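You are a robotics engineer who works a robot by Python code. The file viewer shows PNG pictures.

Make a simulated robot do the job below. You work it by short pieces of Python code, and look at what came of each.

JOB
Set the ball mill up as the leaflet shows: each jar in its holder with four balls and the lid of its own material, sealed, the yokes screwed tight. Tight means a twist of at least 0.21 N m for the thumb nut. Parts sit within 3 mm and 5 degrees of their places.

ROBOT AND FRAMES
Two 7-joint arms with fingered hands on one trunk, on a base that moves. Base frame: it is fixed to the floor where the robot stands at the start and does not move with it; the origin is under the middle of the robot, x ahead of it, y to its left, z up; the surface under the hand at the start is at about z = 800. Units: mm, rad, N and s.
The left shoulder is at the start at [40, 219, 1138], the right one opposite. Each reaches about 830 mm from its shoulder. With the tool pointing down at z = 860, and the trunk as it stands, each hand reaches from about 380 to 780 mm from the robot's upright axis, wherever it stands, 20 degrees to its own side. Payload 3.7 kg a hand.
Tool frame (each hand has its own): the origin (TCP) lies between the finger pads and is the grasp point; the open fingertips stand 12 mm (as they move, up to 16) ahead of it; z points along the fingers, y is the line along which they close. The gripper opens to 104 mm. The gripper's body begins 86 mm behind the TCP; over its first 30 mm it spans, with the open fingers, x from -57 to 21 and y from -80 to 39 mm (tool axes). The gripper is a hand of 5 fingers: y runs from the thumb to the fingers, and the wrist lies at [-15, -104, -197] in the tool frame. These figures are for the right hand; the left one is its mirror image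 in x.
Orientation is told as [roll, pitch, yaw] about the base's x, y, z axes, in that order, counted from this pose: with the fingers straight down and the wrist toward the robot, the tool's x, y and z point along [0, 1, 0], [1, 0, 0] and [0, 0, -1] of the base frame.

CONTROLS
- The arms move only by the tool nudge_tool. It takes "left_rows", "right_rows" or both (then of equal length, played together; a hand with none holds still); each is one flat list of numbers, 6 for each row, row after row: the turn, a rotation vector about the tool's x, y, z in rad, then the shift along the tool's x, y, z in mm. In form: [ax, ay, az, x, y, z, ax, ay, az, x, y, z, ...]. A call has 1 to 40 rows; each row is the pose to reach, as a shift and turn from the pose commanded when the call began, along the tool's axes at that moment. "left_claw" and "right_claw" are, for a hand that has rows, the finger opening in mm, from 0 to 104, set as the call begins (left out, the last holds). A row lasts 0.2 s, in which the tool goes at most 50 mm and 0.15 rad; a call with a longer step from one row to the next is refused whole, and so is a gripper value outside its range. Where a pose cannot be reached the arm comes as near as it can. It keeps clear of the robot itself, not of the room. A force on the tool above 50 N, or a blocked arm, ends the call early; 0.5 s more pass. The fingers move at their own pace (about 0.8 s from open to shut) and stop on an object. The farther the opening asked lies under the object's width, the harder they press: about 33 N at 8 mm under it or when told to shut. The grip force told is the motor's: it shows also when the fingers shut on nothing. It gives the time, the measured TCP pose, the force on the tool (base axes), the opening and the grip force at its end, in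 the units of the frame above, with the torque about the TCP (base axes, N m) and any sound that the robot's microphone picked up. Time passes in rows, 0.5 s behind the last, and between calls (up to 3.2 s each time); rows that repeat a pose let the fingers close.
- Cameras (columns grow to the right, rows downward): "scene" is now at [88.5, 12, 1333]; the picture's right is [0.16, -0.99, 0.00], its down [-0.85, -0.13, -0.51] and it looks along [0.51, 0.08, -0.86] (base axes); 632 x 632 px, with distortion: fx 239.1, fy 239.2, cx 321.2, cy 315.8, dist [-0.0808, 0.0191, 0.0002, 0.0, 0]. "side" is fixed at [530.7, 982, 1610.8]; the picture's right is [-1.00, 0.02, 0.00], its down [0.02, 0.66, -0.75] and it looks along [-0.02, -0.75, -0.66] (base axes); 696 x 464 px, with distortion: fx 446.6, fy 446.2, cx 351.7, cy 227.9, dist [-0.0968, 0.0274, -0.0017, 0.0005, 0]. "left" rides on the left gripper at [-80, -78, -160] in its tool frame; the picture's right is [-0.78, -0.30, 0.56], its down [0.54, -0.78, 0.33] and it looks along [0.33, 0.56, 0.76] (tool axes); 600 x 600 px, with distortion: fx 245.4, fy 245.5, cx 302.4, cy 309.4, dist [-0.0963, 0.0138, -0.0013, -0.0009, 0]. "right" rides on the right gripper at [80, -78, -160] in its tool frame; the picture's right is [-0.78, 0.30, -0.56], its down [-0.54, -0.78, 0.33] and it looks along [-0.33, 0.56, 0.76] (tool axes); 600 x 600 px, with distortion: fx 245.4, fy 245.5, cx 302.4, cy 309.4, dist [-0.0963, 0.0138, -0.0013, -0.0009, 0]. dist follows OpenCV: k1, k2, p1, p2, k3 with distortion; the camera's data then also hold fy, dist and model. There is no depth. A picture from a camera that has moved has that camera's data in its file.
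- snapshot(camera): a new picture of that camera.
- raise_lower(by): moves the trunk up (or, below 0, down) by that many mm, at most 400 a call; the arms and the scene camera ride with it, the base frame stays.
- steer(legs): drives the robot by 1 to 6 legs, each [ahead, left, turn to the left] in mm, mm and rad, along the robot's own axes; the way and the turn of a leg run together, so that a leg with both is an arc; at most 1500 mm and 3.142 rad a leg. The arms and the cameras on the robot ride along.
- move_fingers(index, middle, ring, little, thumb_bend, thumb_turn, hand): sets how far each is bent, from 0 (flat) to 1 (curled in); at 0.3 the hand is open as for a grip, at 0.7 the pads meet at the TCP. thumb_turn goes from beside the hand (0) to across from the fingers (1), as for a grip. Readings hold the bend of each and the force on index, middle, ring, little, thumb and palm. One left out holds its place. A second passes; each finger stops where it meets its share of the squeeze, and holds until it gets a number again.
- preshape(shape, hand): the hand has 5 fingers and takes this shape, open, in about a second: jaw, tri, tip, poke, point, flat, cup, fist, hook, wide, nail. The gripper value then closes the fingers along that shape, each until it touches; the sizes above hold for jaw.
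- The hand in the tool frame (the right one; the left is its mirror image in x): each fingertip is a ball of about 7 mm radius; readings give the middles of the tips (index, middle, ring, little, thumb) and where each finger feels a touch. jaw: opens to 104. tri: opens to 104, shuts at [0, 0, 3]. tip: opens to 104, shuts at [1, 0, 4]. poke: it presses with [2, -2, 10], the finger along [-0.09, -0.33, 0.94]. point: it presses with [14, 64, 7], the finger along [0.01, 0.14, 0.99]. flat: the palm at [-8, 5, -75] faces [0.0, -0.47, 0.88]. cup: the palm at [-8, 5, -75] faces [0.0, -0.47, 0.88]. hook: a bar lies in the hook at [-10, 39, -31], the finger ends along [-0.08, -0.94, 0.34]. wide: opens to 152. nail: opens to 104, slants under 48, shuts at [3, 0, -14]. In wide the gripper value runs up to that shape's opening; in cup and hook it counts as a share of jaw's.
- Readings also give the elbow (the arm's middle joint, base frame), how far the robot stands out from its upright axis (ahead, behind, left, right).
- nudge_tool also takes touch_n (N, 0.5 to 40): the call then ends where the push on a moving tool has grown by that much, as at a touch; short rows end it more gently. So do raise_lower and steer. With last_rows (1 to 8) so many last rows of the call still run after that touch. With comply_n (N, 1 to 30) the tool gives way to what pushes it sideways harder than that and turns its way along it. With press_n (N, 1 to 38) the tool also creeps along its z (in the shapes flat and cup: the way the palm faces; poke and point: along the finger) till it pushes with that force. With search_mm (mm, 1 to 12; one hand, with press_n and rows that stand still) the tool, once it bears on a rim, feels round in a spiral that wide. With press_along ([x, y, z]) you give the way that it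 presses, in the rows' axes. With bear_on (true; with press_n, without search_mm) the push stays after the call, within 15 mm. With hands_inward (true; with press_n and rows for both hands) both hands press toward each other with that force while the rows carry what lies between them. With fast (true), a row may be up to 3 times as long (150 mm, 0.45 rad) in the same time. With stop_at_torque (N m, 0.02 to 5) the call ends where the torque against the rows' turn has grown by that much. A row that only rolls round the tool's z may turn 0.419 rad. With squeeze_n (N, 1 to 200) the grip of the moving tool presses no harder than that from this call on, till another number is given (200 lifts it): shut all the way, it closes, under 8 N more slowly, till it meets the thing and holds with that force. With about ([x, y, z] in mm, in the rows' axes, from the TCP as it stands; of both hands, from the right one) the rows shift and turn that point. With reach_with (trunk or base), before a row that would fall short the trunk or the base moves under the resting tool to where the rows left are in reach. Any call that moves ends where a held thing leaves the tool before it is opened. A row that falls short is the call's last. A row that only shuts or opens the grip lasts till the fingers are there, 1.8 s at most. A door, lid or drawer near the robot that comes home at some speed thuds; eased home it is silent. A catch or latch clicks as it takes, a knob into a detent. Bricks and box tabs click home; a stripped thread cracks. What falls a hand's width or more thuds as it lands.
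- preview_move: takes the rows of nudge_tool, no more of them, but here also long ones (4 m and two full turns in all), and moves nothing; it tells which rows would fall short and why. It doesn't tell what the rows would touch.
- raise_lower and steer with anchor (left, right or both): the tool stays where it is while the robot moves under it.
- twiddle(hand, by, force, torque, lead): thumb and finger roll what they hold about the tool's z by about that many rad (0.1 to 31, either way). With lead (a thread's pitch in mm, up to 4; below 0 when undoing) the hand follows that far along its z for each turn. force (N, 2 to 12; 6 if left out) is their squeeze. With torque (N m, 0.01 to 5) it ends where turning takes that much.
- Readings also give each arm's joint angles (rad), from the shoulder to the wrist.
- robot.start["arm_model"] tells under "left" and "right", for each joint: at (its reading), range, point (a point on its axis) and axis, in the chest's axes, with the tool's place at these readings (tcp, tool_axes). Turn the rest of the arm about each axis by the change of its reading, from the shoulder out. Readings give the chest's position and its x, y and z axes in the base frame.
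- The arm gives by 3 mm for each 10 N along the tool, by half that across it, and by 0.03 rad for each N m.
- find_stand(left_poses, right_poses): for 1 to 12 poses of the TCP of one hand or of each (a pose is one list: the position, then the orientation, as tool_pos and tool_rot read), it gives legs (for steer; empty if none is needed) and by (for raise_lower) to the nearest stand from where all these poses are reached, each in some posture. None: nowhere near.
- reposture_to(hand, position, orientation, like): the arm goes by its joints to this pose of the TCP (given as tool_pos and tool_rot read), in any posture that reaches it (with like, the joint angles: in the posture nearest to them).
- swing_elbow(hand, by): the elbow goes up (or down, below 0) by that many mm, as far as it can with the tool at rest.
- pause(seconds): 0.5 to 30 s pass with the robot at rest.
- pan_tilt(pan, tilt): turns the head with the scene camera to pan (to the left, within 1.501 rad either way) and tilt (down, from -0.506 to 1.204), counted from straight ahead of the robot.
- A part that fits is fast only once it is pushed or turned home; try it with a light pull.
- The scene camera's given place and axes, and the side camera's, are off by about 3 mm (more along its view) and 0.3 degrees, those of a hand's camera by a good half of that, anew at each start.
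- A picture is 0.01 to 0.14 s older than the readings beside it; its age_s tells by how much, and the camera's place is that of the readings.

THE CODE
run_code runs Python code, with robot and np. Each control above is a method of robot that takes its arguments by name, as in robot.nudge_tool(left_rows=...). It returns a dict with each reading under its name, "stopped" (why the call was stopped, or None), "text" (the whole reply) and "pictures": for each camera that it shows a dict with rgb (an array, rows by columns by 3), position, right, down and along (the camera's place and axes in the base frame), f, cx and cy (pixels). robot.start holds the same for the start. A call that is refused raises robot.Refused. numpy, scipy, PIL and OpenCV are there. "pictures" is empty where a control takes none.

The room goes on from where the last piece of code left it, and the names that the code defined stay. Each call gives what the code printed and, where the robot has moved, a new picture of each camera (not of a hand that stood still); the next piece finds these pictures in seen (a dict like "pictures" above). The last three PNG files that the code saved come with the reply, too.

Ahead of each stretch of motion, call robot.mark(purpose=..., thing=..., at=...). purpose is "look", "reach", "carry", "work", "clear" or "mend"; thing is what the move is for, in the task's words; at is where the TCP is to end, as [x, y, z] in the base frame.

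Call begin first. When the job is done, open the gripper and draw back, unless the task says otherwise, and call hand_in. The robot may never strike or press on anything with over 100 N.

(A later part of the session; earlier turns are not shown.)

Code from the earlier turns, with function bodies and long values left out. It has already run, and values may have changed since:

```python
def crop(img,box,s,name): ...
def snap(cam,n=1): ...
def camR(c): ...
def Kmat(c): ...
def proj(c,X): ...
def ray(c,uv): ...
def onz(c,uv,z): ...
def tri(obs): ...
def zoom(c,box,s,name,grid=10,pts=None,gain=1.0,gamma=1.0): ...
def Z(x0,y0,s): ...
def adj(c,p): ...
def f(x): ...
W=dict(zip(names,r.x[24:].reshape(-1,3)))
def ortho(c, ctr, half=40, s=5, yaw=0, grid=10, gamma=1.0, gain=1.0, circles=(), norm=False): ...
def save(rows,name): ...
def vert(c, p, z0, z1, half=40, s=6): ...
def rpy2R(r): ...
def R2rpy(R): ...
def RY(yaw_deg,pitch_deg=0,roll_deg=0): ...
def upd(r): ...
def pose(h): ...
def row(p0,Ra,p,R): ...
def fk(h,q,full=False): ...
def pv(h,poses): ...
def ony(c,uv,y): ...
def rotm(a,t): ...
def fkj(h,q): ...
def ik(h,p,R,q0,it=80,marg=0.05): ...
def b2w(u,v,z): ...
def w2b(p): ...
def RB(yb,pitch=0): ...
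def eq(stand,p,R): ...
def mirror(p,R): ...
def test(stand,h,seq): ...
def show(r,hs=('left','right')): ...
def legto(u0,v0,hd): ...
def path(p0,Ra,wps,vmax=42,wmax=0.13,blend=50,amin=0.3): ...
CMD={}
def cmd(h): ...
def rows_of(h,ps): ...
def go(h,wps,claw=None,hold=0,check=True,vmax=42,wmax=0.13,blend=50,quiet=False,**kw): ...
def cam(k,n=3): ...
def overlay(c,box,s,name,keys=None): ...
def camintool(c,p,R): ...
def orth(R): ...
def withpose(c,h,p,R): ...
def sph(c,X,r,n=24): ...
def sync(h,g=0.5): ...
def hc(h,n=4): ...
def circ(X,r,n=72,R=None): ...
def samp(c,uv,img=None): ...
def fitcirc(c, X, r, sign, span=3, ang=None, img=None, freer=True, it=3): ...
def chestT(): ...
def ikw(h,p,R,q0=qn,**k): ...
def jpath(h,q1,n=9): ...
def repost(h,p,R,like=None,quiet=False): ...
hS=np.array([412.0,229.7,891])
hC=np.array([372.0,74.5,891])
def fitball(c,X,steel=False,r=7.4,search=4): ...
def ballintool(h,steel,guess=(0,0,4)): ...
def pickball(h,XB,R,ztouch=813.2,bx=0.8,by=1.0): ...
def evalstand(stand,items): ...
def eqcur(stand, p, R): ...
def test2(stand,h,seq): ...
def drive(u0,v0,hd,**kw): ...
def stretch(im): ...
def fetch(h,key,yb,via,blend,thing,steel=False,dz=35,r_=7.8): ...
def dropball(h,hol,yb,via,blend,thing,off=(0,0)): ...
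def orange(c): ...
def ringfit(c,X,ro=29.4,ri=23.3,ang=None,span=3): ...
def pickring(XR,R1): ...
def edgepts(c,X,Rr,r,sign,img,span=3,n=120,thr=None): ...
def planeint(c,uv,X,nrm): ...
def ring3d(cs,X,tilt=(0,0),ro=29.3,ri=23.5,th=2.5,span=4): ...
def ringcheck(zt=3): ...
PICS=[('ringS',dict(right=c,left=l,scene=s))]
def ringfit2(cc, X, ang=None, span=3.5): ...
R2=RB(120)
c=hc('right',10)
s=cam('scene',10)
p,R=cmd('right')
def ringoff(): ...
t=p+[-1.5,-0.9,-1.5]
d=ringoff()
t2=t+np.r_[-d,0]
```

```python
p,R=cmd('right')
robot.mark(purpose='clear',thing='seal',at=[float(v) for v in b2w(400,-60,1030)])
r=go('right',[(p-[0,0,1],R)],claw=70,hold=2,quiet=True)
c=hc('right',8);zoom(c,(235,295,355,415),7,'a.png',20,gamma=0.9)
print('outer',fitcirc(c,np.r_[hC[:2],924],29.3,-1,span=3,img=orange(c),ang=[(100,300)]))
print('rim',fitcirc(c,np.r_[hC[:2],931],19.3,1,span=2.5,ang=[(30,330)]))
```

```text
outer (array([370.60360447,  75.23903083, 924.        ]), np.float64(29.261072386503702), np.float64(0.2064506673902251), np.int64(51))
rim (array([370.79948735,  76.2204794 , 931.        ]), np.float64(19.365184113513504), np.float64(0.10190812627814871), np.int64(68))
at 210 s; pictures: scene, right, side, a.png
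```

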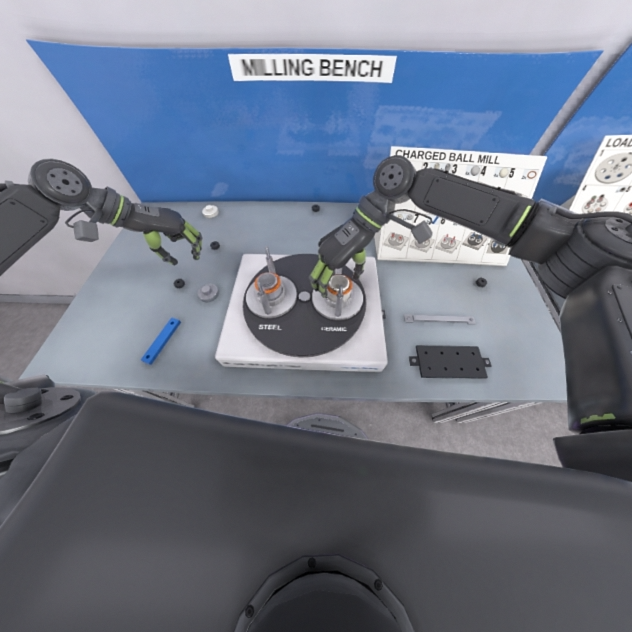

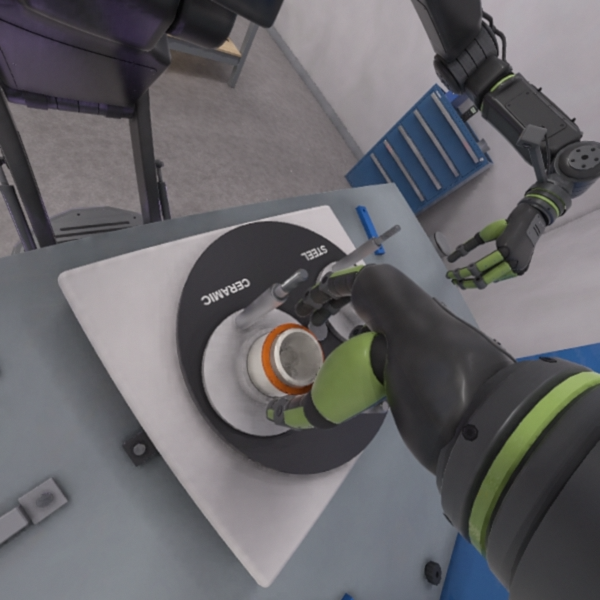

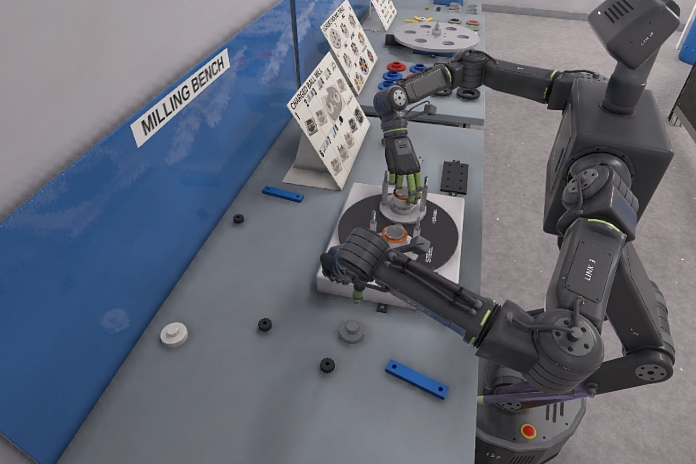

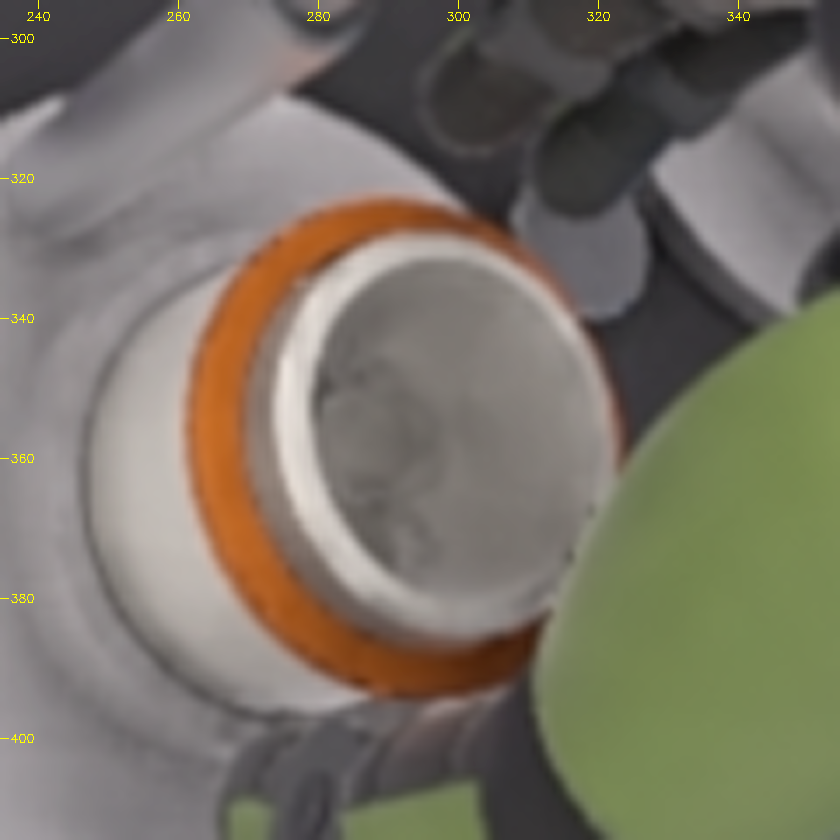

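```python
def go2(wl,wr,cl=None,cr=None,bl=50,br=50,vmax=42,check=True,**kw):
    pl=path(*cmd('left'),wl,vmax,0.13,bl);pr=path(*cmd('right'),wr,vmax,0.13,br)
    n=max(len(pl),len(pr));pl+=[pl[-1]]*(n-len(pl));pr+=[pr[-1]]*(n-len(pr))
    a=dict(left_rows=rows_of('left',pl),right_rows=rows_of('right',pr))
    if check:
        t=robot.preview_move(**a)['text']
        if not t.startswith('every row'): print('PREVIEW',t); raise RuntimeError('short')
    if cl is not None: a['left_claw']=float(cl)
    if cr is not None: a['right_claw']=float(cr)
    r=upd(robot.nudge_tool(**a,**kw))
    if r['stopped'] is None: CMD['left']=pl[-1];CMD['right']=pr[-1]
    else: CMD.clear()
    show(r);return r
p,R=cmd('right');X=W['lidS']
robot.mark(purpose='reach',thing='steel lid',at=[float(X[0]),float(X[1]),815.])
R1=RB(-70)
r=go2([(np.r_[X[:2],855],R1)],[(np.r_[p[:2],1020],R),(b2w(300,0,1030),RB(70)),(b2w(270,-200,1030),RB(35))],cl=78,br=[25,60])
sync('left',0.6);c=hc('left',8);print(cmd('left')[0])
sd_=cam('side',6)
save([ortho(c,X,45,6,circles=(12,28),norm=True),ortho(c,X-[0,0,10],45,6,circles=(12,28),norm=True)],'a.png')
zoom(c,(280,310,380,410),8,'b.png',20)
```

```text
t 214.7 stopped None
  > left joints allow a turn about the tool's z of: [2.269, -3.491]
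  > right joints allow a turn about the tool's z of: [3.142, -2.793]
left pos [512.3, 410.6, 855.6] b [388.6 529.2 855.6] rpy [ -0.4  -0.1 -85. ] F [0.2, -0.2, 0.7] T [-0.04, -0.01, -0.01] w 79.8 g 0.0
   ff [0.0, 0.0, 0.1, 0.1, 0.0, 0.0] tips [[-8.9, 45.9, 3.5], [8.2, 45.4, 4.2], [24.8, -6.5, -54.8], [36.4, -7.7, -61.9], [0.2, -47.3, 3.3]] q [0.567, 1.288, -0.654, 1.564, 1.897, -1.148, -1.075] elb [260.4, 652.9, 1078.7]
right pos [209.5, -262.6, 1031.1] b [ 270.3 -199.4 1031.1] rpy [-0.2  0.  20. ] F [0.5, 0.1, 0.6] T [-0.01, 0.02, 0.01] w 71.9 g 0.0
   ff [0.1, 0.0, 0.0, 0.0, 0.0, 0.1] tips [[8.2, 42.5, 4.2], [-9.1, 41.8, 3.3], [-25.6, -7.0, -56.5], [-37.0, -8.1, -61.9], [0.7, -44.3, 3.6]] q [1.833, 1.538, -1.587, 1.984, 1.852, -1.169, -0.291] elb [-170.9, -311.5, 1162.5]
base [-38.0, 210.8, -0.379] chest [-34.6, 210.2, 1153.6]
sync [-1.9 -0.4  0.9] [-0.15  0.37  0.06]
[512.95378305 411.17954864 855.51903083]
at 215 s; pictures: scene, right, left, side, a.png, b.png
```

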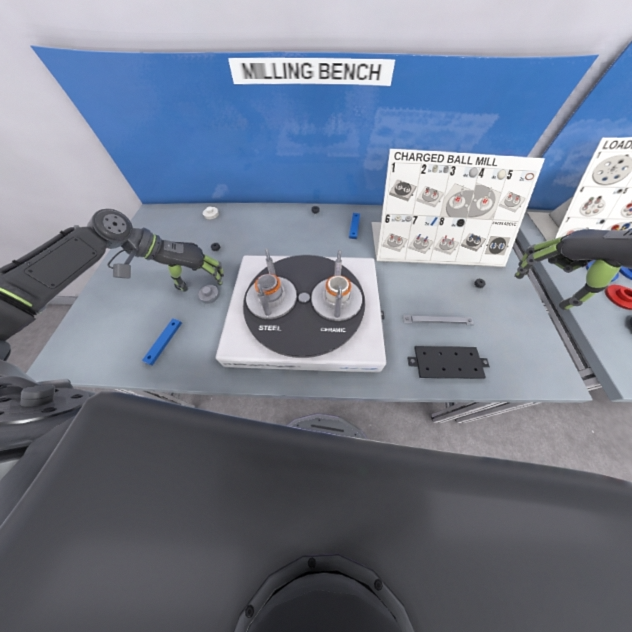

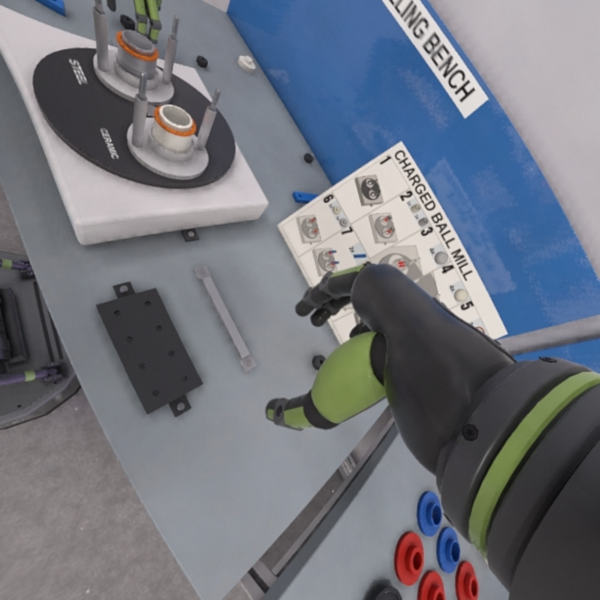

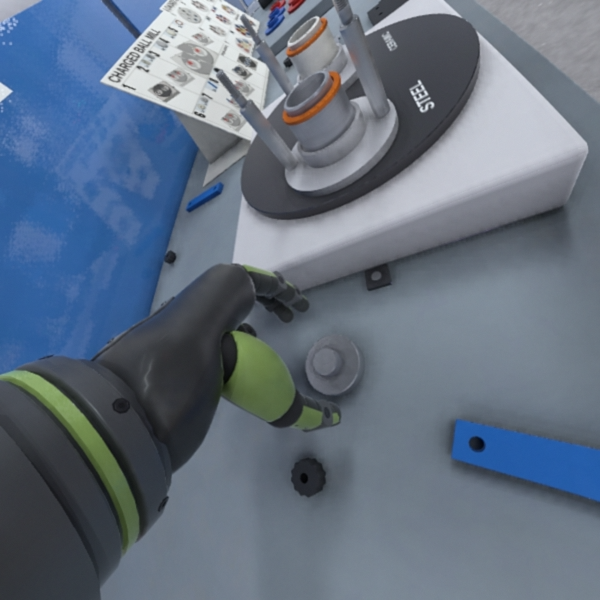

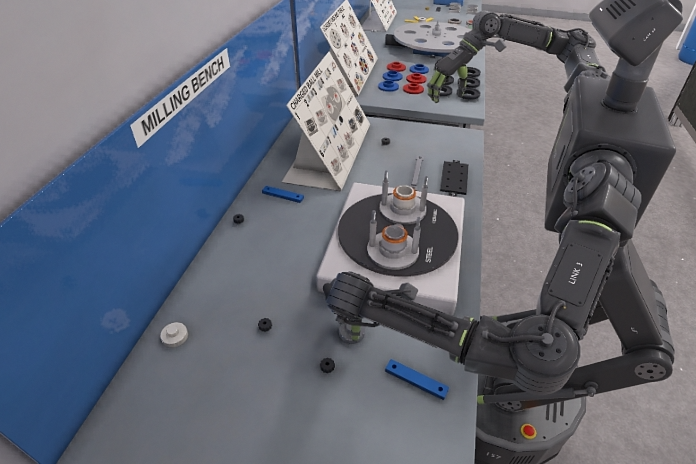

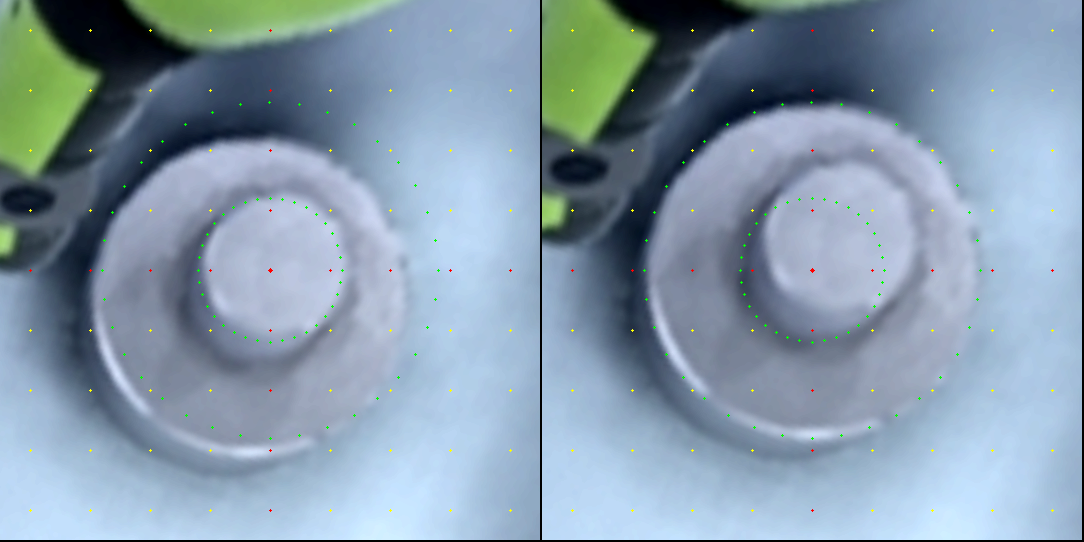

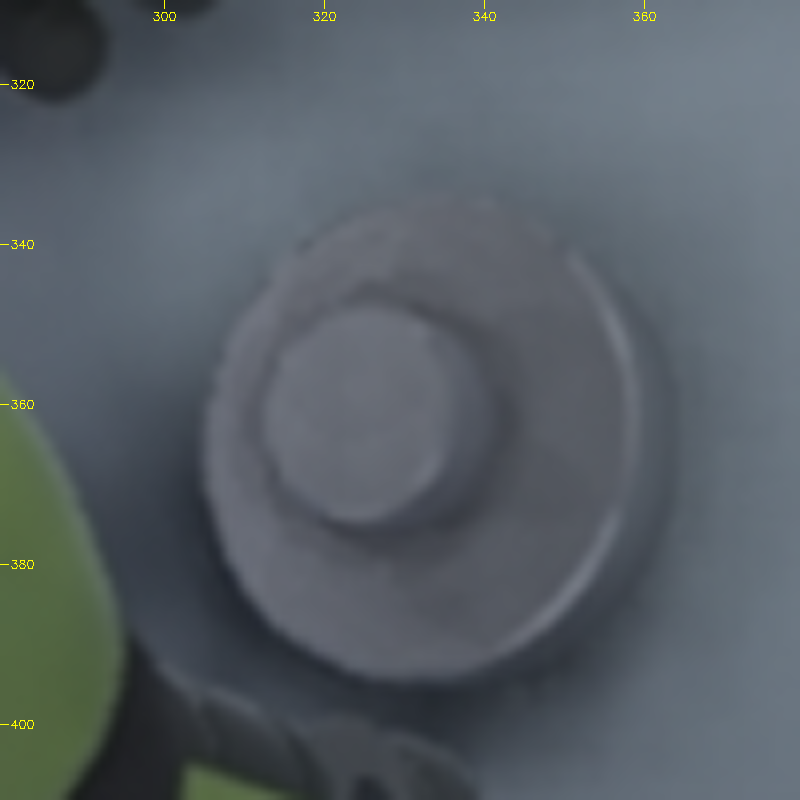

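```python
k=fitcirc(c,np.r_[X[:2],825.5],12,-1,span=2.5);f_=fitcirc(c,np.r_[X[:2],813.5],27.7,-1,span=2.5,ang=[(330,110)],freer=False);print(k,f_)
def pickknob(h,K,R1):
    t=K-R1@np.array([0,0.5,0])
    r=go(h,[(np.r_[t[:2],830],R1)],vmax=12,claw=38,quiet=True)
    r=go(h,[(np.r_[t[:2],821],R1)],vmax=2.5,touch_n=2,quiet=True);print(r['stopped'],r[h+'_tool_pos'],r[h+'_finger forces'])
    sync(h);p,R=cmd(h)
    r=go(h,[(p+[0,0,0.4],R)],claw=10,hold=3,squeeze_n=18)
    c=hc(h);zoom(c,(255,300,365,410),7,'a.png',20,gamma=0.8)
    return r
r=pickknob('left',k[0],R1)
```

```text
(array([514.22178706, 410.80889054, 825.5       ]), np.float64(11.806899145087527), np.float64(0.2080557524096429), np.int64(90)) (array([514.36874261, 410.86835993, 813.5       ]), 27.7, np.float64(0.12173303081299025), np.int64(35))
stopped in row 4 (left hand): the force on the tool changed by as much as was asked; the commanded pose now lies on the row's line, as far along as the tool got [513.1, 411.8, 826.3] [0.5, 0.1, 0.1, 0.1, 0.0, 0.1]
t 219.1 stopped None
  > left joints allow a turn about the tool's z of: [2.269, -3.491]
left pos [513.0, 412.1, 826.4] b [388.9 530.8 826.4] rpy [  0.1   0.3 -84.9] F [-0.2, 1.0, -0.2] T [-0.04, 0.01, -0.02] w 17.5 g 18.2
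   ff [10.0, 7.7, 0.0, 0.0, 16.2, 0.0] tips [[-9.0, 15.7, 4.2], [10.3, 15.3, 3.0], [24.6, -7.3, -64.7], [35.7, -7.1, -69.0], [0.1, -14.9, 2.5]] q [0.525, 1.253, -0.667, 1.531, 1.874, -1.101, -1.119] elb [258.2, 648.8, 1066.8]
    left_mean force [0.3, 0.61, 0.32]
    left_touch [[-7.4, 12.5, 5.4], [5.7, 11.7, 3.3], None, None, [-0.5, -10.0, 1.9]]
base [-38.0, 210.8, -0.378] chest [-34.5, 210.3, 1153.7]
at 219 s; pictures: scene, left, side, a.png
```

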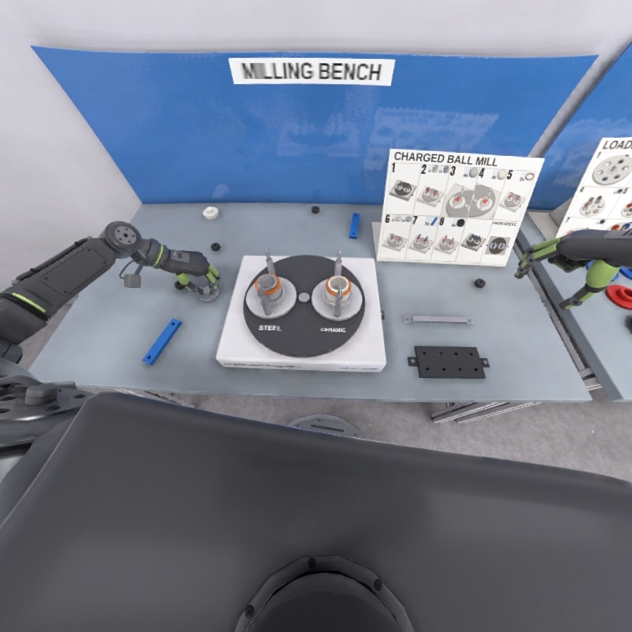

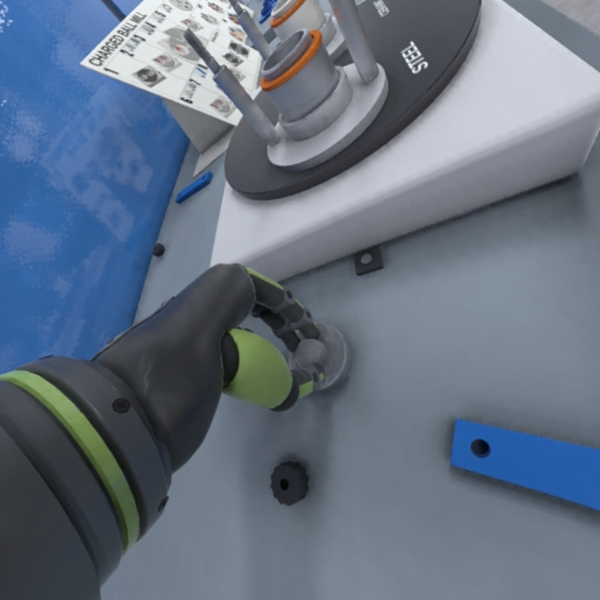

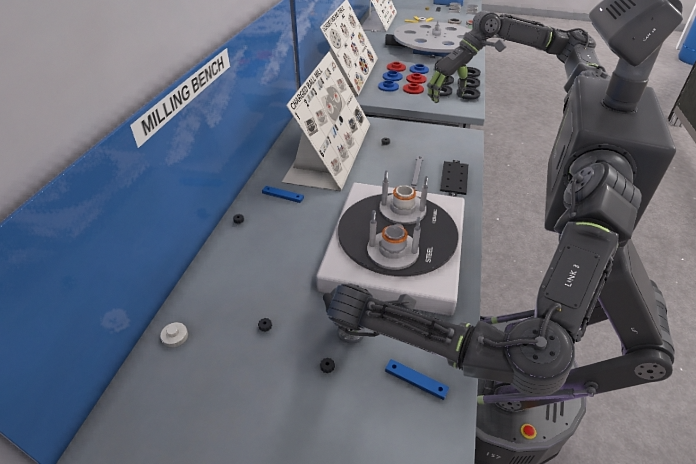

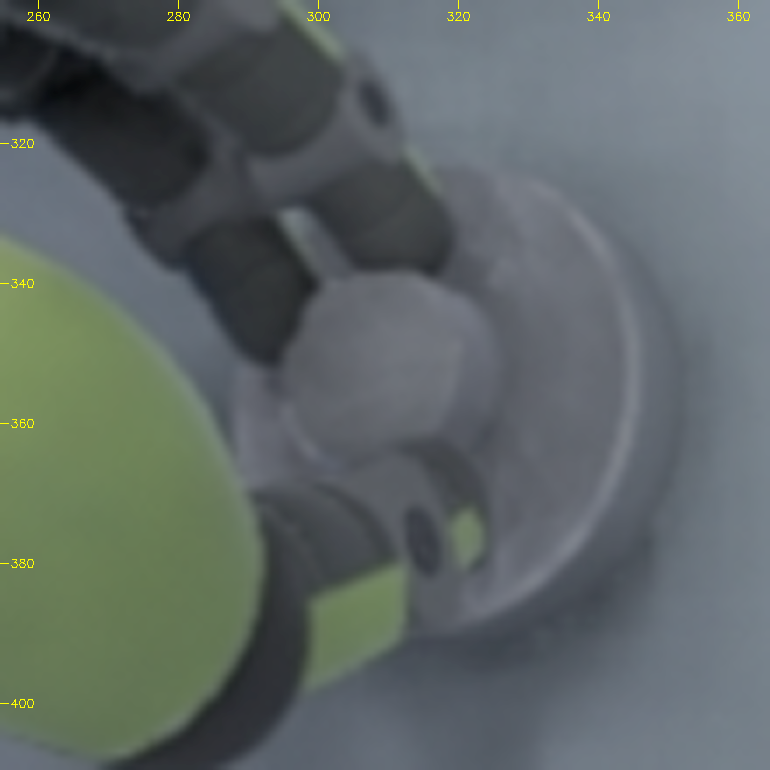

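```python
def tcam(h,n=6): return withpose(snap(h,n),h,np.zeros(3),RY(0))
ref=tcam('left')
def lidfit(ct,sg=-1):
    # tool-level frame: x = tool y, y = tool x, z up
    k=fitcirc(ct,[0,0,-1],11.8,0,span=2.5,freer=False)
    f=fitcirc(ct,[0,0,-12.5],27.7,-1,span=2.5,ang=[(190,330)],freer=False)
    print('knob',k[0].round(1),round(k[2],2),'flange',f[0].round(1),round(f[2],2));return k[0],f[0]
lidfit(ref)
robot.mark(purpose='carry',thing='steel lid',at=[412,229.7,951])
p,R=cmd('left');zl=p[2]
r=go('left',[(p+[0,0,10],R)],vmax=6,hold=1)
ct=tcam('left');k,f_=lidfit(ct)
assert r['left_finger forces'][4]>8
R2=RB(-115);t=hS-R2@np.array([k[1],k[0],0])
r=go('left',[(p+[0,0,150],RB(-80)),(b2w(355,420,1035),RB(-100)),(np.r_[t[:2],1035],R2),(np.r_[t[:2],962],R2)],blend=[50,40,22],vmax=36,hold=2)
ct=tcam('left');k,f_=lidfit(ct)
sync('left',0.6);c=hc('left',8);rc=hc('right',8);s=cam('scene',8);sd_=cam('side',8)
ims=[zoom(c,(265,300,385,420),6,None,20,gamma=0.8)]
for cc,hw,sc_ in ((rc,30,8),(s,22,11)):
    u=proj(cc,np.r_[hS[:2],935])[0];ims.append(zoom(cc,(u[0]-hw,u[1]-hw,u[0]+hw,u[1]+hw),sc_,None,10))
save(ims,'a.png')
```

```text
knob [ 2.7 -0.6 -1. ] 0.37 flange [  2.   -0.7 -12.5] 0.09
t 220.1 stopped None
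  > left joints allow a turn about the tool's z of: [2.269, -3.491]
left pos [513.8, 412.8, 836.5] b [389.5 531.7 836.5] rpy [  0.2   0.3 -84.9] F [0.2, -0.7, -2.7] T [-0.01, -0.05, -0.01] w 17.3 g 17.6
   ff [8.5, 7.4, 0.1, 0.0, 14.9, 0.1] tips [[-9.0, 15.7, 4.2], [10.3, 15.3, 3.0], [25.3, -4.9, -64.7], [37.0, -6.6, -69.8], [0.1, -14.9, 2.5]] q [0.536, 1.267, -0.66, 1.543, 1.878, -1.115, -1.103] elb [260.2, 647.1, 1071.5]
    left_touch [[-7.2, 12.7, 4.5], [6.4, 11.5, 2.7], None, None, [0.0, -10.3, 3.4]]
base [-38.0, 210.8, -0.379] chest [-34.3, 210.2, 1153.7]
knob [ 2.4 -0.3 -1. ] 0.38 flange [  2.1  -0.9 -12.5] 0.09
t 224.0 stopped None
  > left joints allow a turn about the tool's z of: [2.269, -3.491]
left pos [412.3, 230.2, 962.2] b [338.7 329.1 962.2] rpy [ 0.000e+00 -1.000e-01 -1.301e+02] F [-0.4, -0.5, -2.4] T [-0.02, 0.02, 0.0] w 17.3 g 18.1
   ff [8.6, 7.1, 0.0, 0.0, 14.9, 0.0] tips [[-9.0, 15.7, 4.2], [10.3, 15.3, 3.0], [25.3, -4.9, -64.7], [37.0, -6.6, -69.8], [1.4, -15.1, 1.8]] q [0.991, 0.822, -0.733, 1.768, 1.834, -1.696, -1.011] elb [345.5, 534.7, 1046.2]
    left_mean force [0.1, 0.0, -2.11]
    left_touch [[-6.6, 11.9, 3.5], [6.0, 12.2, 4.0], None, None, [1.2, -9.8, 3.0]]
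base [-38.0, 210.8, -0.379] chest [-33.6, 208.8, 1153.4]
knob [ 2.3 -0.1 -1. ] 0.31 flange [  0.9  -3.8 -12.5] 0.37
sync [-0.8 -0.9 -0.2] [-0.11  0.09 -0.06]
at 224 s; pictures: scene, left, side, a.png
```

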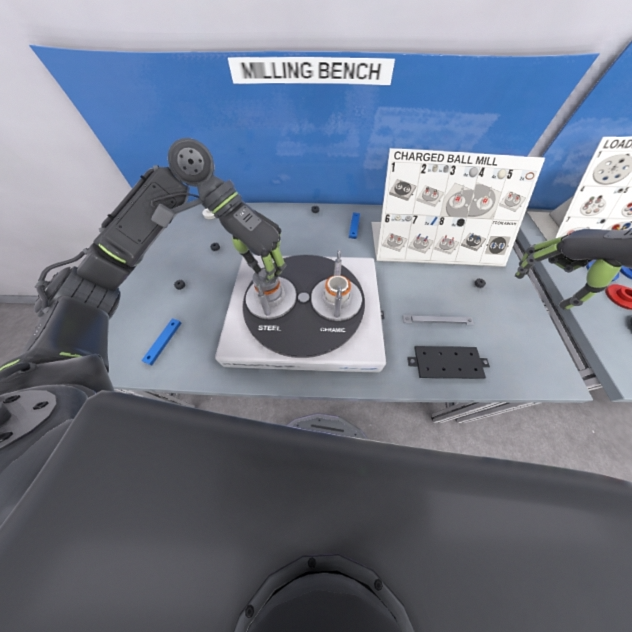

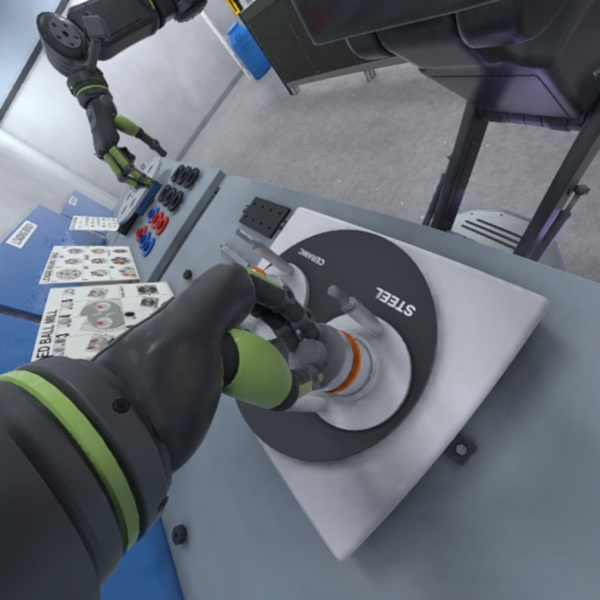

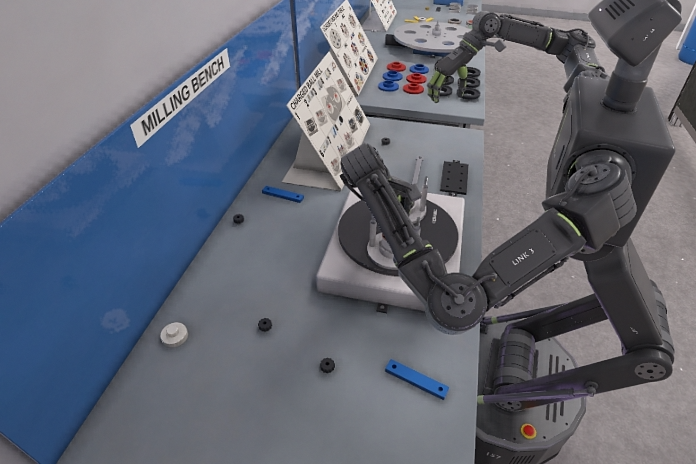

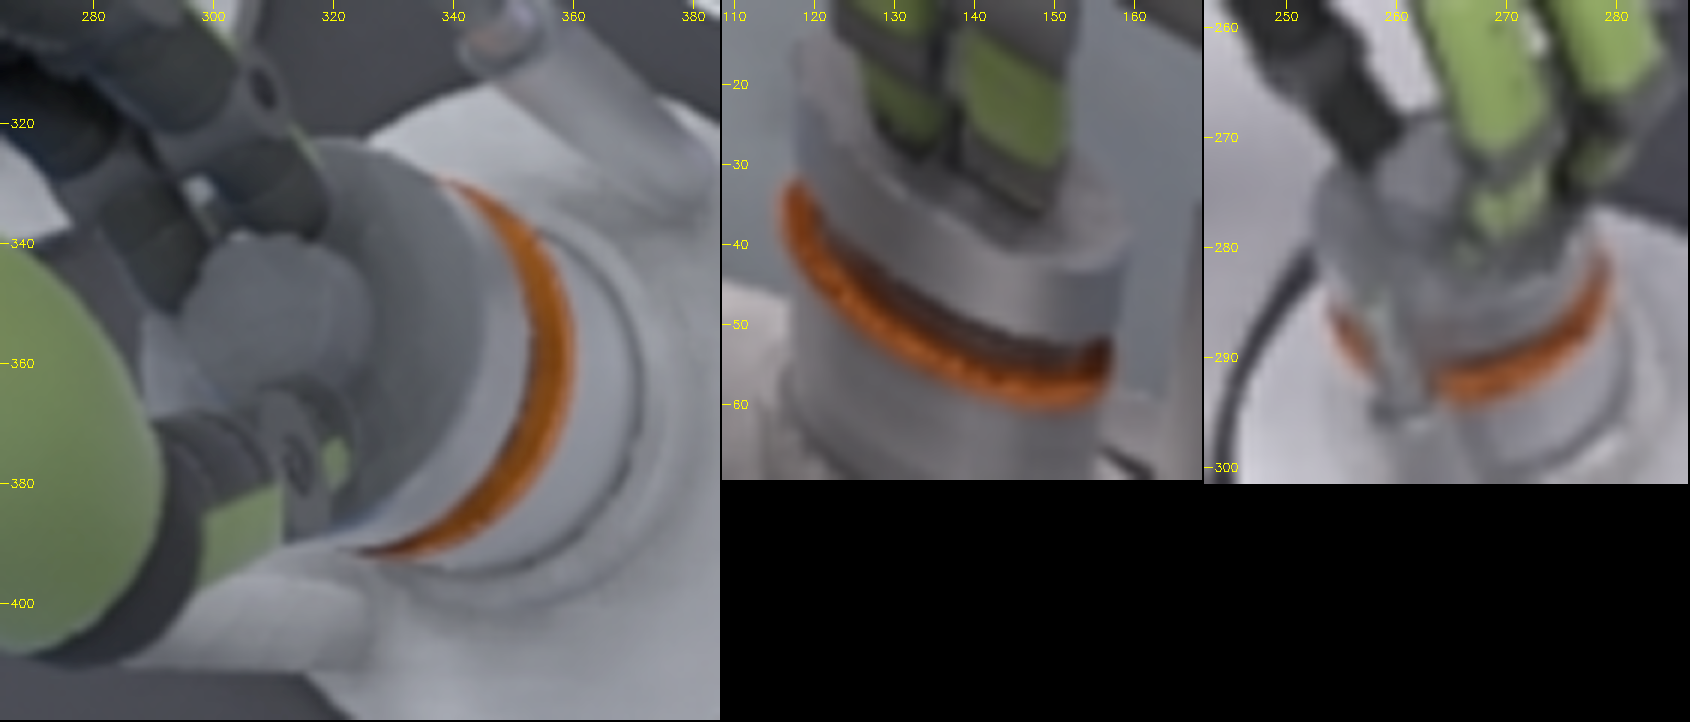

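```python
p,R=cmd('left');zb=p[2]-(zl-801);print(p,zb)
def azim(cc,X):
    d=cc['position']-X;return np.degrees(np.arctan2(d[1],d[0]))%360
def lidoff(cams_,hh,zb,sg=1):
    A=[];B=[]
    for cc in cams_:
        a=azim(cc,hh);arc=[(a-60,a+60)]
        ro=fitcirc(cc,np.r_[hh[:2],923],29.1,-1,span=3.5,img=orange(cc),ang=[(a-65,a+65)],freer=False)
        lt=fitcirc(cc,np.r_[hh[:2],zb+12.5],27.7,sg,span=3,ang=arc,freer=False)
        lb=fitcirc(cc,np.r_[lt[0][:2],zb],27.7,-1,span=2.5,ang=arc,freer=False)
        d=np.r_[hh[:2],zb]-cc['position'];k=d[:2]/d[2]
        print('seal',ro[0].round(1),round(ro[2],2),'top',lt[0].round(1),round(lt[2],2),'bottom',lb[0].round(1),round(lb[2],2),'d',(lb[0]-ro[0])[:2].round(2),'k',k.round(2))
        A+=[[1,0,-k[0]],[0,1,-k[1]]];B+=list((lb[0]-ro[0])[:2])
    A=np.array(A);B=np.array(B);sol=np.linalg.lstsq(A,B,rcond=None)[0];print(sol.round(2),(A@sol-B).round(2));return sol
sol=lidoff([c,rc],hS,zb)
print('plate',fitcirc(c,np.r_[hS[:2],878],61.1,-1,span=4,ang=[(30,190)],freer=False))
print('lid by tool',p+R@np.array([-0.7,2.0,0]))
```

```text
[413.26039079 230.805331   961.90729164] 936.0753910045325
seal [411.1 229.3 923. ] 0.11 top [411.7 228.6 948.6] 0.25 bottom [411.9 229.5 936.1] 0.1 d [0.71 0.21] k [-0.05  0.61]
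seal [412.3 233.1 923. ] 0.37 top [409.1 234.3 948.6] 0.17 bottom [412.  230.9 936.1] 0.27 d [-0.33 -2.18] k [-1.2  -1.75]
[ 0.81 -0.41 -1.  ] [ 0.05 -0.02 -0.05  0.02]
plate (array([411.58867971, 229.51711257, 878.        ]), 61.1, np.float64(0.19899156458575362), np.int64(38))
lid by tool [411.43788671 229.72437312 961.91028329]
at 224 s; pictures: none, as the robot has not moved
```

```python
t=p+[-0.5,0,0]
r=go('left',[(t-[0,0,2],R),(t-[0,0,15],R)],vmax=2.5,blend=1,touch_n=5)
c=hc('left',6);rc=hc('right',6);u=proj(rc,np.r_[hS[:2],935])[0]
save([zoom(c,(265,300,385,420),6,None,20,gamma=0.8),zoom(rc,(u[0]-30,u[1]-30,u[0]+30,u[1]+30),11,None,10)],'a.png')
```

```text
t 226.2 stopped stopped in row 8 (left hand): the force on the tool changed by as much as was asked; the commanded pose now lies on the row's line, as far along as the tool got
  > left joints allow a turn about the tool's z of: [2.269, -3.491]
  > stopped in row 8 (left hand): the force on the tool changed by as much as was asked; the commanded pose now lies on the row's line, as far along as the tool got
left pos [413.3, 232.9, 951.5] b [338.9 331.9 951.5] rpy [   0.    -0.2 -129.9] F [-0.3, 0.3, -0.1] T [-0.07, 0.01, 0.06] w 16.6 g 18.2
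   ff [7.2, 7.5, 0.1, 0.0, 14.9, 0.1] tips [[-9.4, 14.0, 2.8], [8.8, 14.1, 3.0], [26.2, -3.9, -64.7], [37.0, -6.6, -69.8], [0.0, -13.4, 1.8]] q [0.967, 0.827, -0.735, 1.772, 1.824, -1.681, -1.025] elb [346.7, 533.9, 1037.7]
    left_touch [[-8.0, 11.2, 2.9], [5.5, 11.6, 10.7], None, None, [0.1, -9.8, 2.5]]
base [-38.0, 210.8, -0.379] chest [-33.8, 208.8, 1153.4]
at 226 s; pictures: scene, left, side, a.png
```

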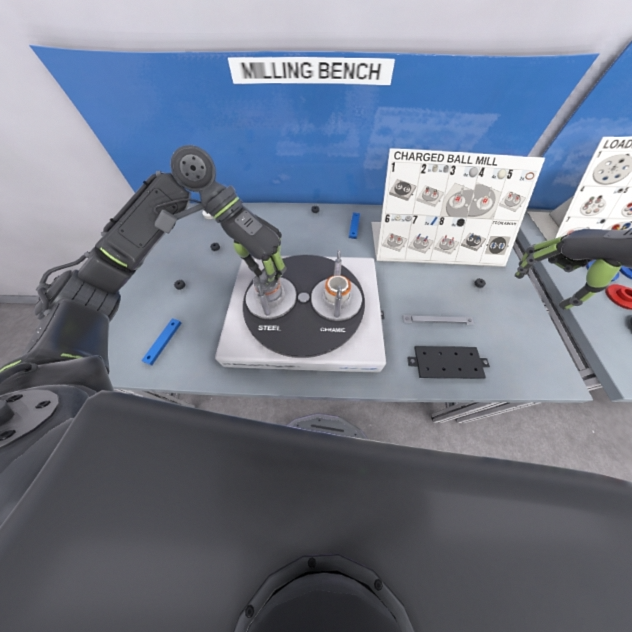

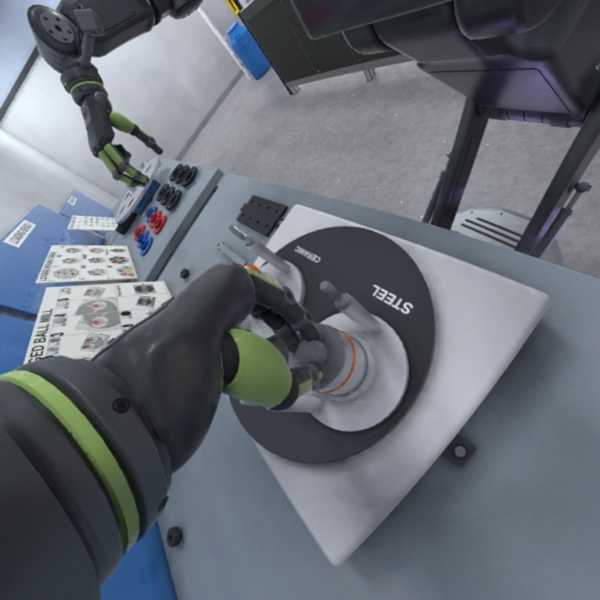

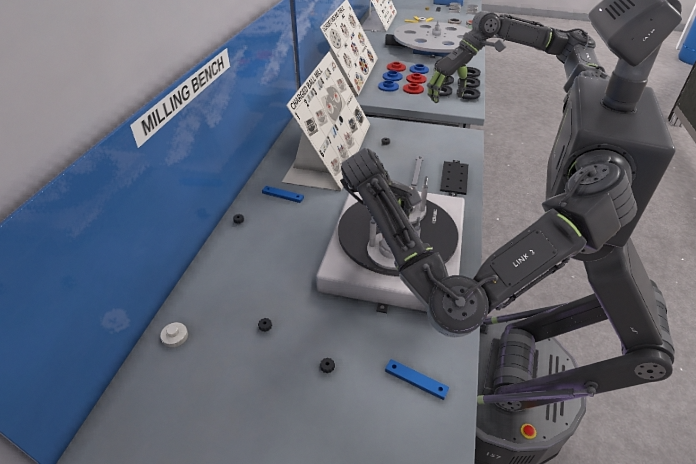

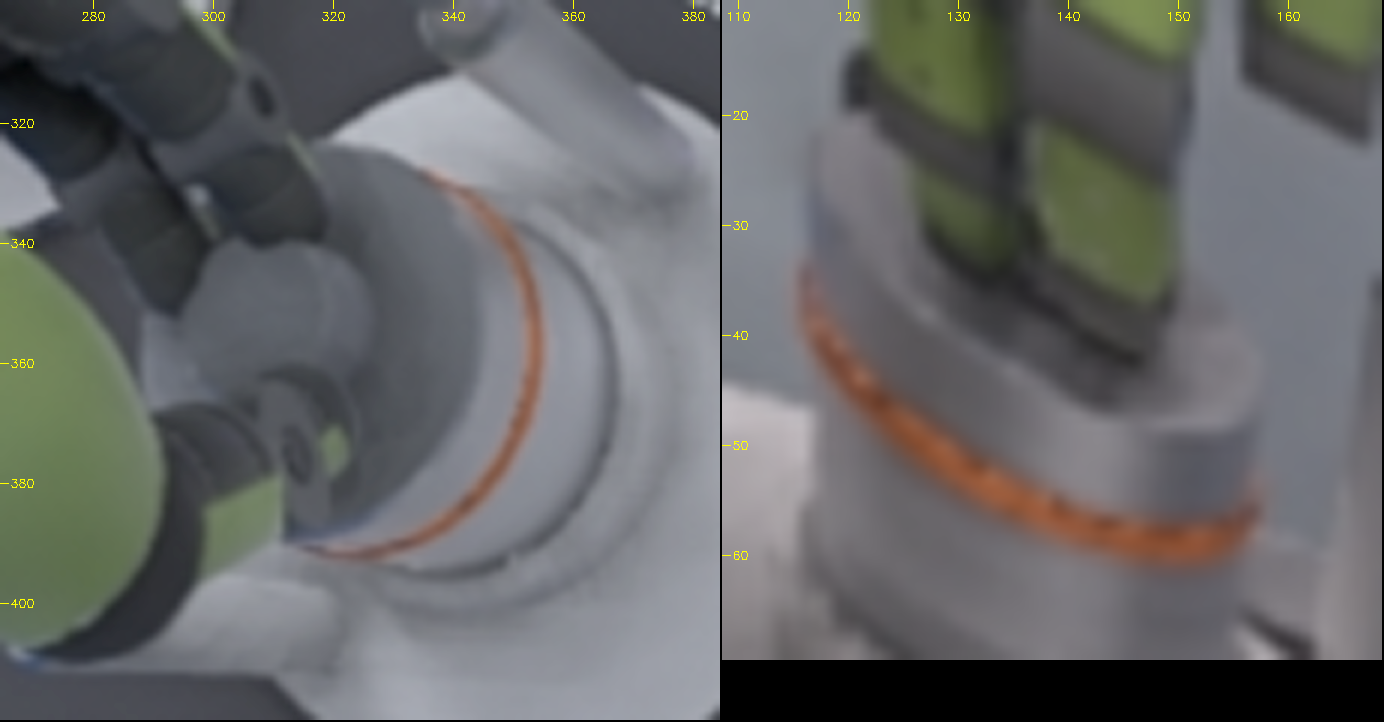

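```python
sync('left');p,R=cmd('left')
robot.mark(purpose='work',thing='steel lid',at=[float(v) for v in p])
r=upd(robot.nudge_tool(left_rows=[0.0]*36,press_n=14));CMD.pop('left');show(r,('left',))
rc=hc('right',6);c=hc('left',6)
save([zoom(c,(265,300,385,420),6,None,20,gamma=0.8),zoom(rc,(u[0]-30,u[1]-30,u[0]+30,u[1]+30),11,None,10)],'a.png')
```

```text
t 227.6 stopped None
  > left joints allow a turn about the tool's z of: [2.269, -3.491]
left pos [412.1, 232.5, 951.8] b [337.9 331.2 951.8] rpy [   0.3   -0.2 -129.9] F [1.1, 0.9, 12.2] T [-0.02, -0.02, 0.01] w 16.4 g 17.9
   ff [7.8, 8.7, 0.0, 0.1, 23.1, 0.0] tips [[-9.4, 14.0, 2.8], [8.8, 14.1, 3.0], [26.2, -3.9, -64.7], [37.0, -6.6, -69.8], [0.0, -13.4, 1.8]] q [0.965, 0.827, -0.733, 1.77, 1.82, -1.677, -1.03] elb [346.7, 534.5, 1036.3]
    left_mean force [0.97, 0.45, 9.47]
    left_touch [[-8.0, 10.3, 2.9], [4.6, 11.4, 9.9], None, None, [-1.3, -12.7, 4.5]]
base [-38.0, 210.8, -0.378] chest [-34.5, 209.4, 1154.1]
at 228 s; pictures: scene, side, a.png
```

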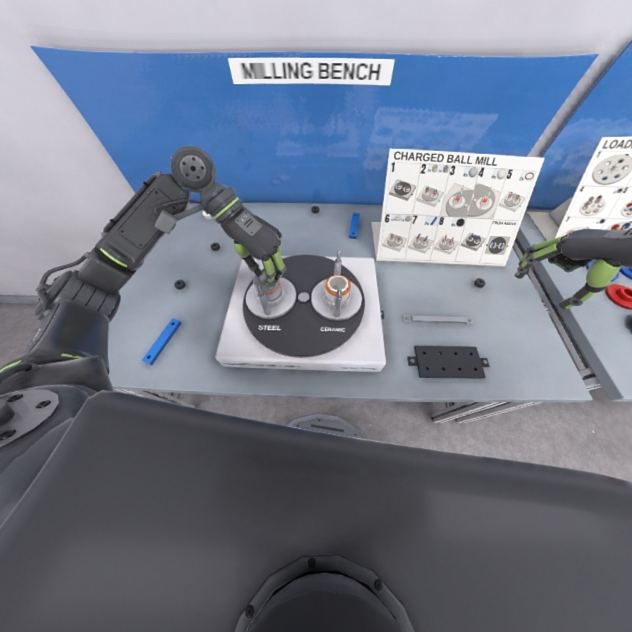

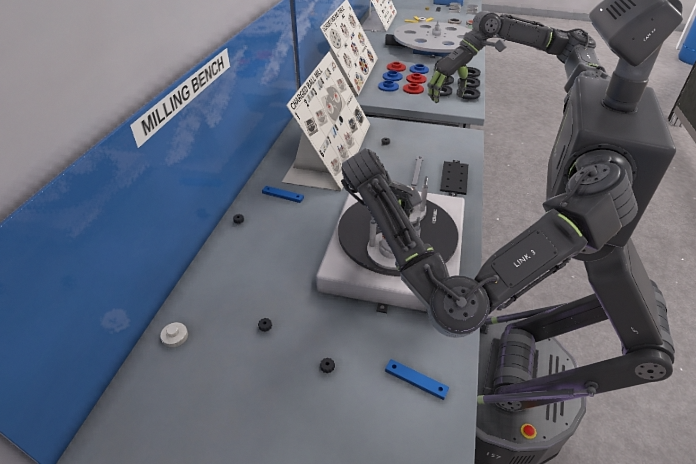

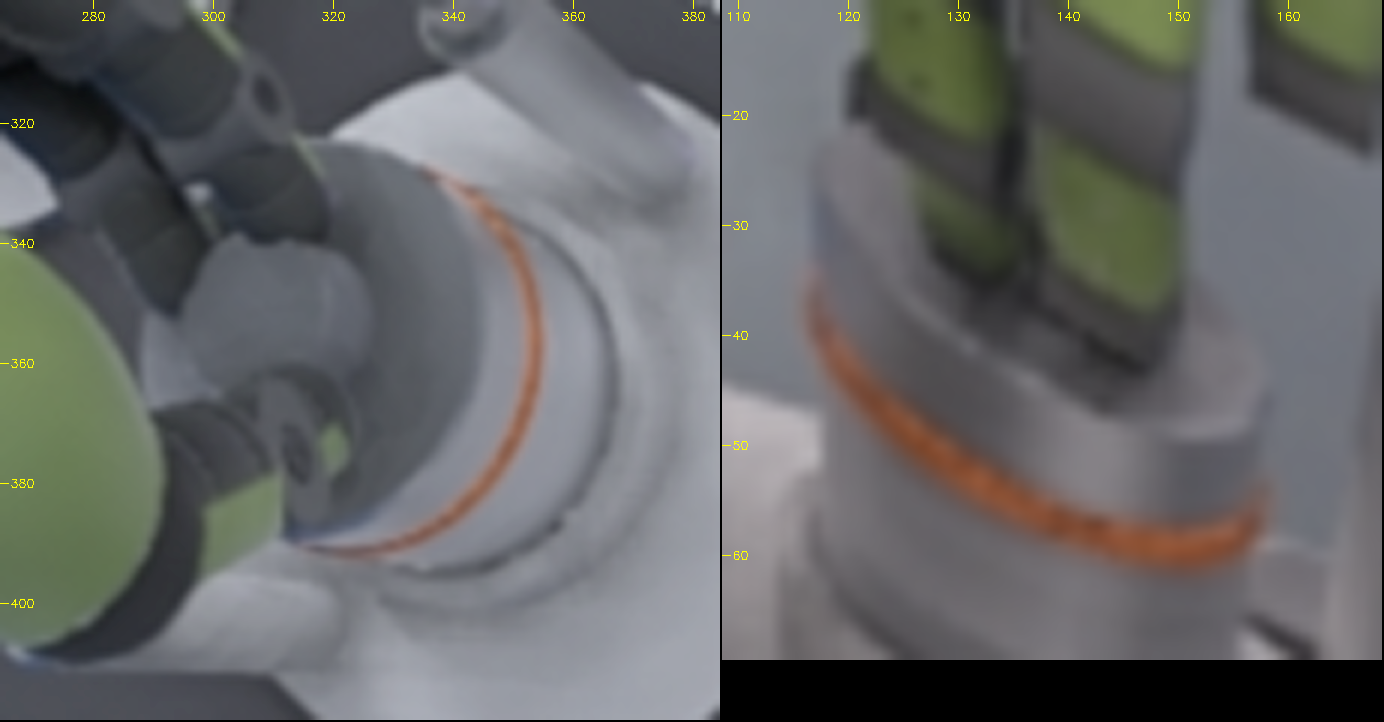

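```python
sync('left');p,R=cmd('left')
st3=(68,305,-2,0)
evalstand(st3,[('left','lidC',(763,632,826),-10),('left','hC',(340,168,951),-115),('left','y2',(238,612,813),-107),('left','y2up',(250,590,1000),-100),('left','hS',(340,328,965),-90),('left','hSup',(340,328,1010),-90)])
pp,Rp=eqcur(st3,b2w(740,620,1000),RB(-10));print(w2b(pp))
robot.mark(purpose='clear',thing='steel lid',at=[float(p[0]),float(p[1]),1025.])
r=go('left',[(p+[0,0,1],R)],claw=38,hold=1,quiet=True)
robot.mark(purpose='reach',thing='ceramic lid',at=[float(W['lidC'][0]),float(W['lidC'][1]),826.])
r=go('left',[(np.r_[p[:2],1025],R),(pp,Rp)],blend=25)
```

```text
(68, 305, -2, 0) lidC@-10: j2 0.61 j4 0.78 | hC@-115: j2 0.15 j4 1.90 | y2@-107: j2 1.83 j4 2.31 | y2up@-100: j2 2.02 j4 2.45 | hS@-90: j2 0.74 j4 2.41 | hSup@-90: j2 0.71 j4 2.38
[ 604.09587928  453.17230616 1000.        ]
t 231.6 stopped stopped in row 3 (left hand): the held thing left the tool; the commanded pose is now the measured one
  > left joints allow a turn about the tool's z of: [2.269, -3.491]
  > stopped in row 3 (left hand): the held thing left the tool; the commanded pose is now the measured one
left pos [411.4, 233.0, 964.8] b [337.1 331.5 964.8] rpy [   0.3   -0.2 -130. ] F [-0.7, 0.1, -0.8] T [0.03, 0.03, 0.01] w 37.7 g 0.1
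   ff [0.0, 0.0, 0.0, 0.0, 0.1, 0.0] tips [[-9.2, 26.7, 3.8], [9.0, 26.3, 3.4], [25.0, -6.4, -55.7], [35.7, -8.3, -61.8], [0.7, -26.7, 3.2]] q [0.986, 0.822, -0.717, 1.777, 1.834, -1.702, -1.002] elb [348.0, 531.2, 1043.5]
base [-38.1, 210.8, -0.379] chest [-34.5, 208.9, 1152.9]
at 232 s; pictures: scene, left, side
```

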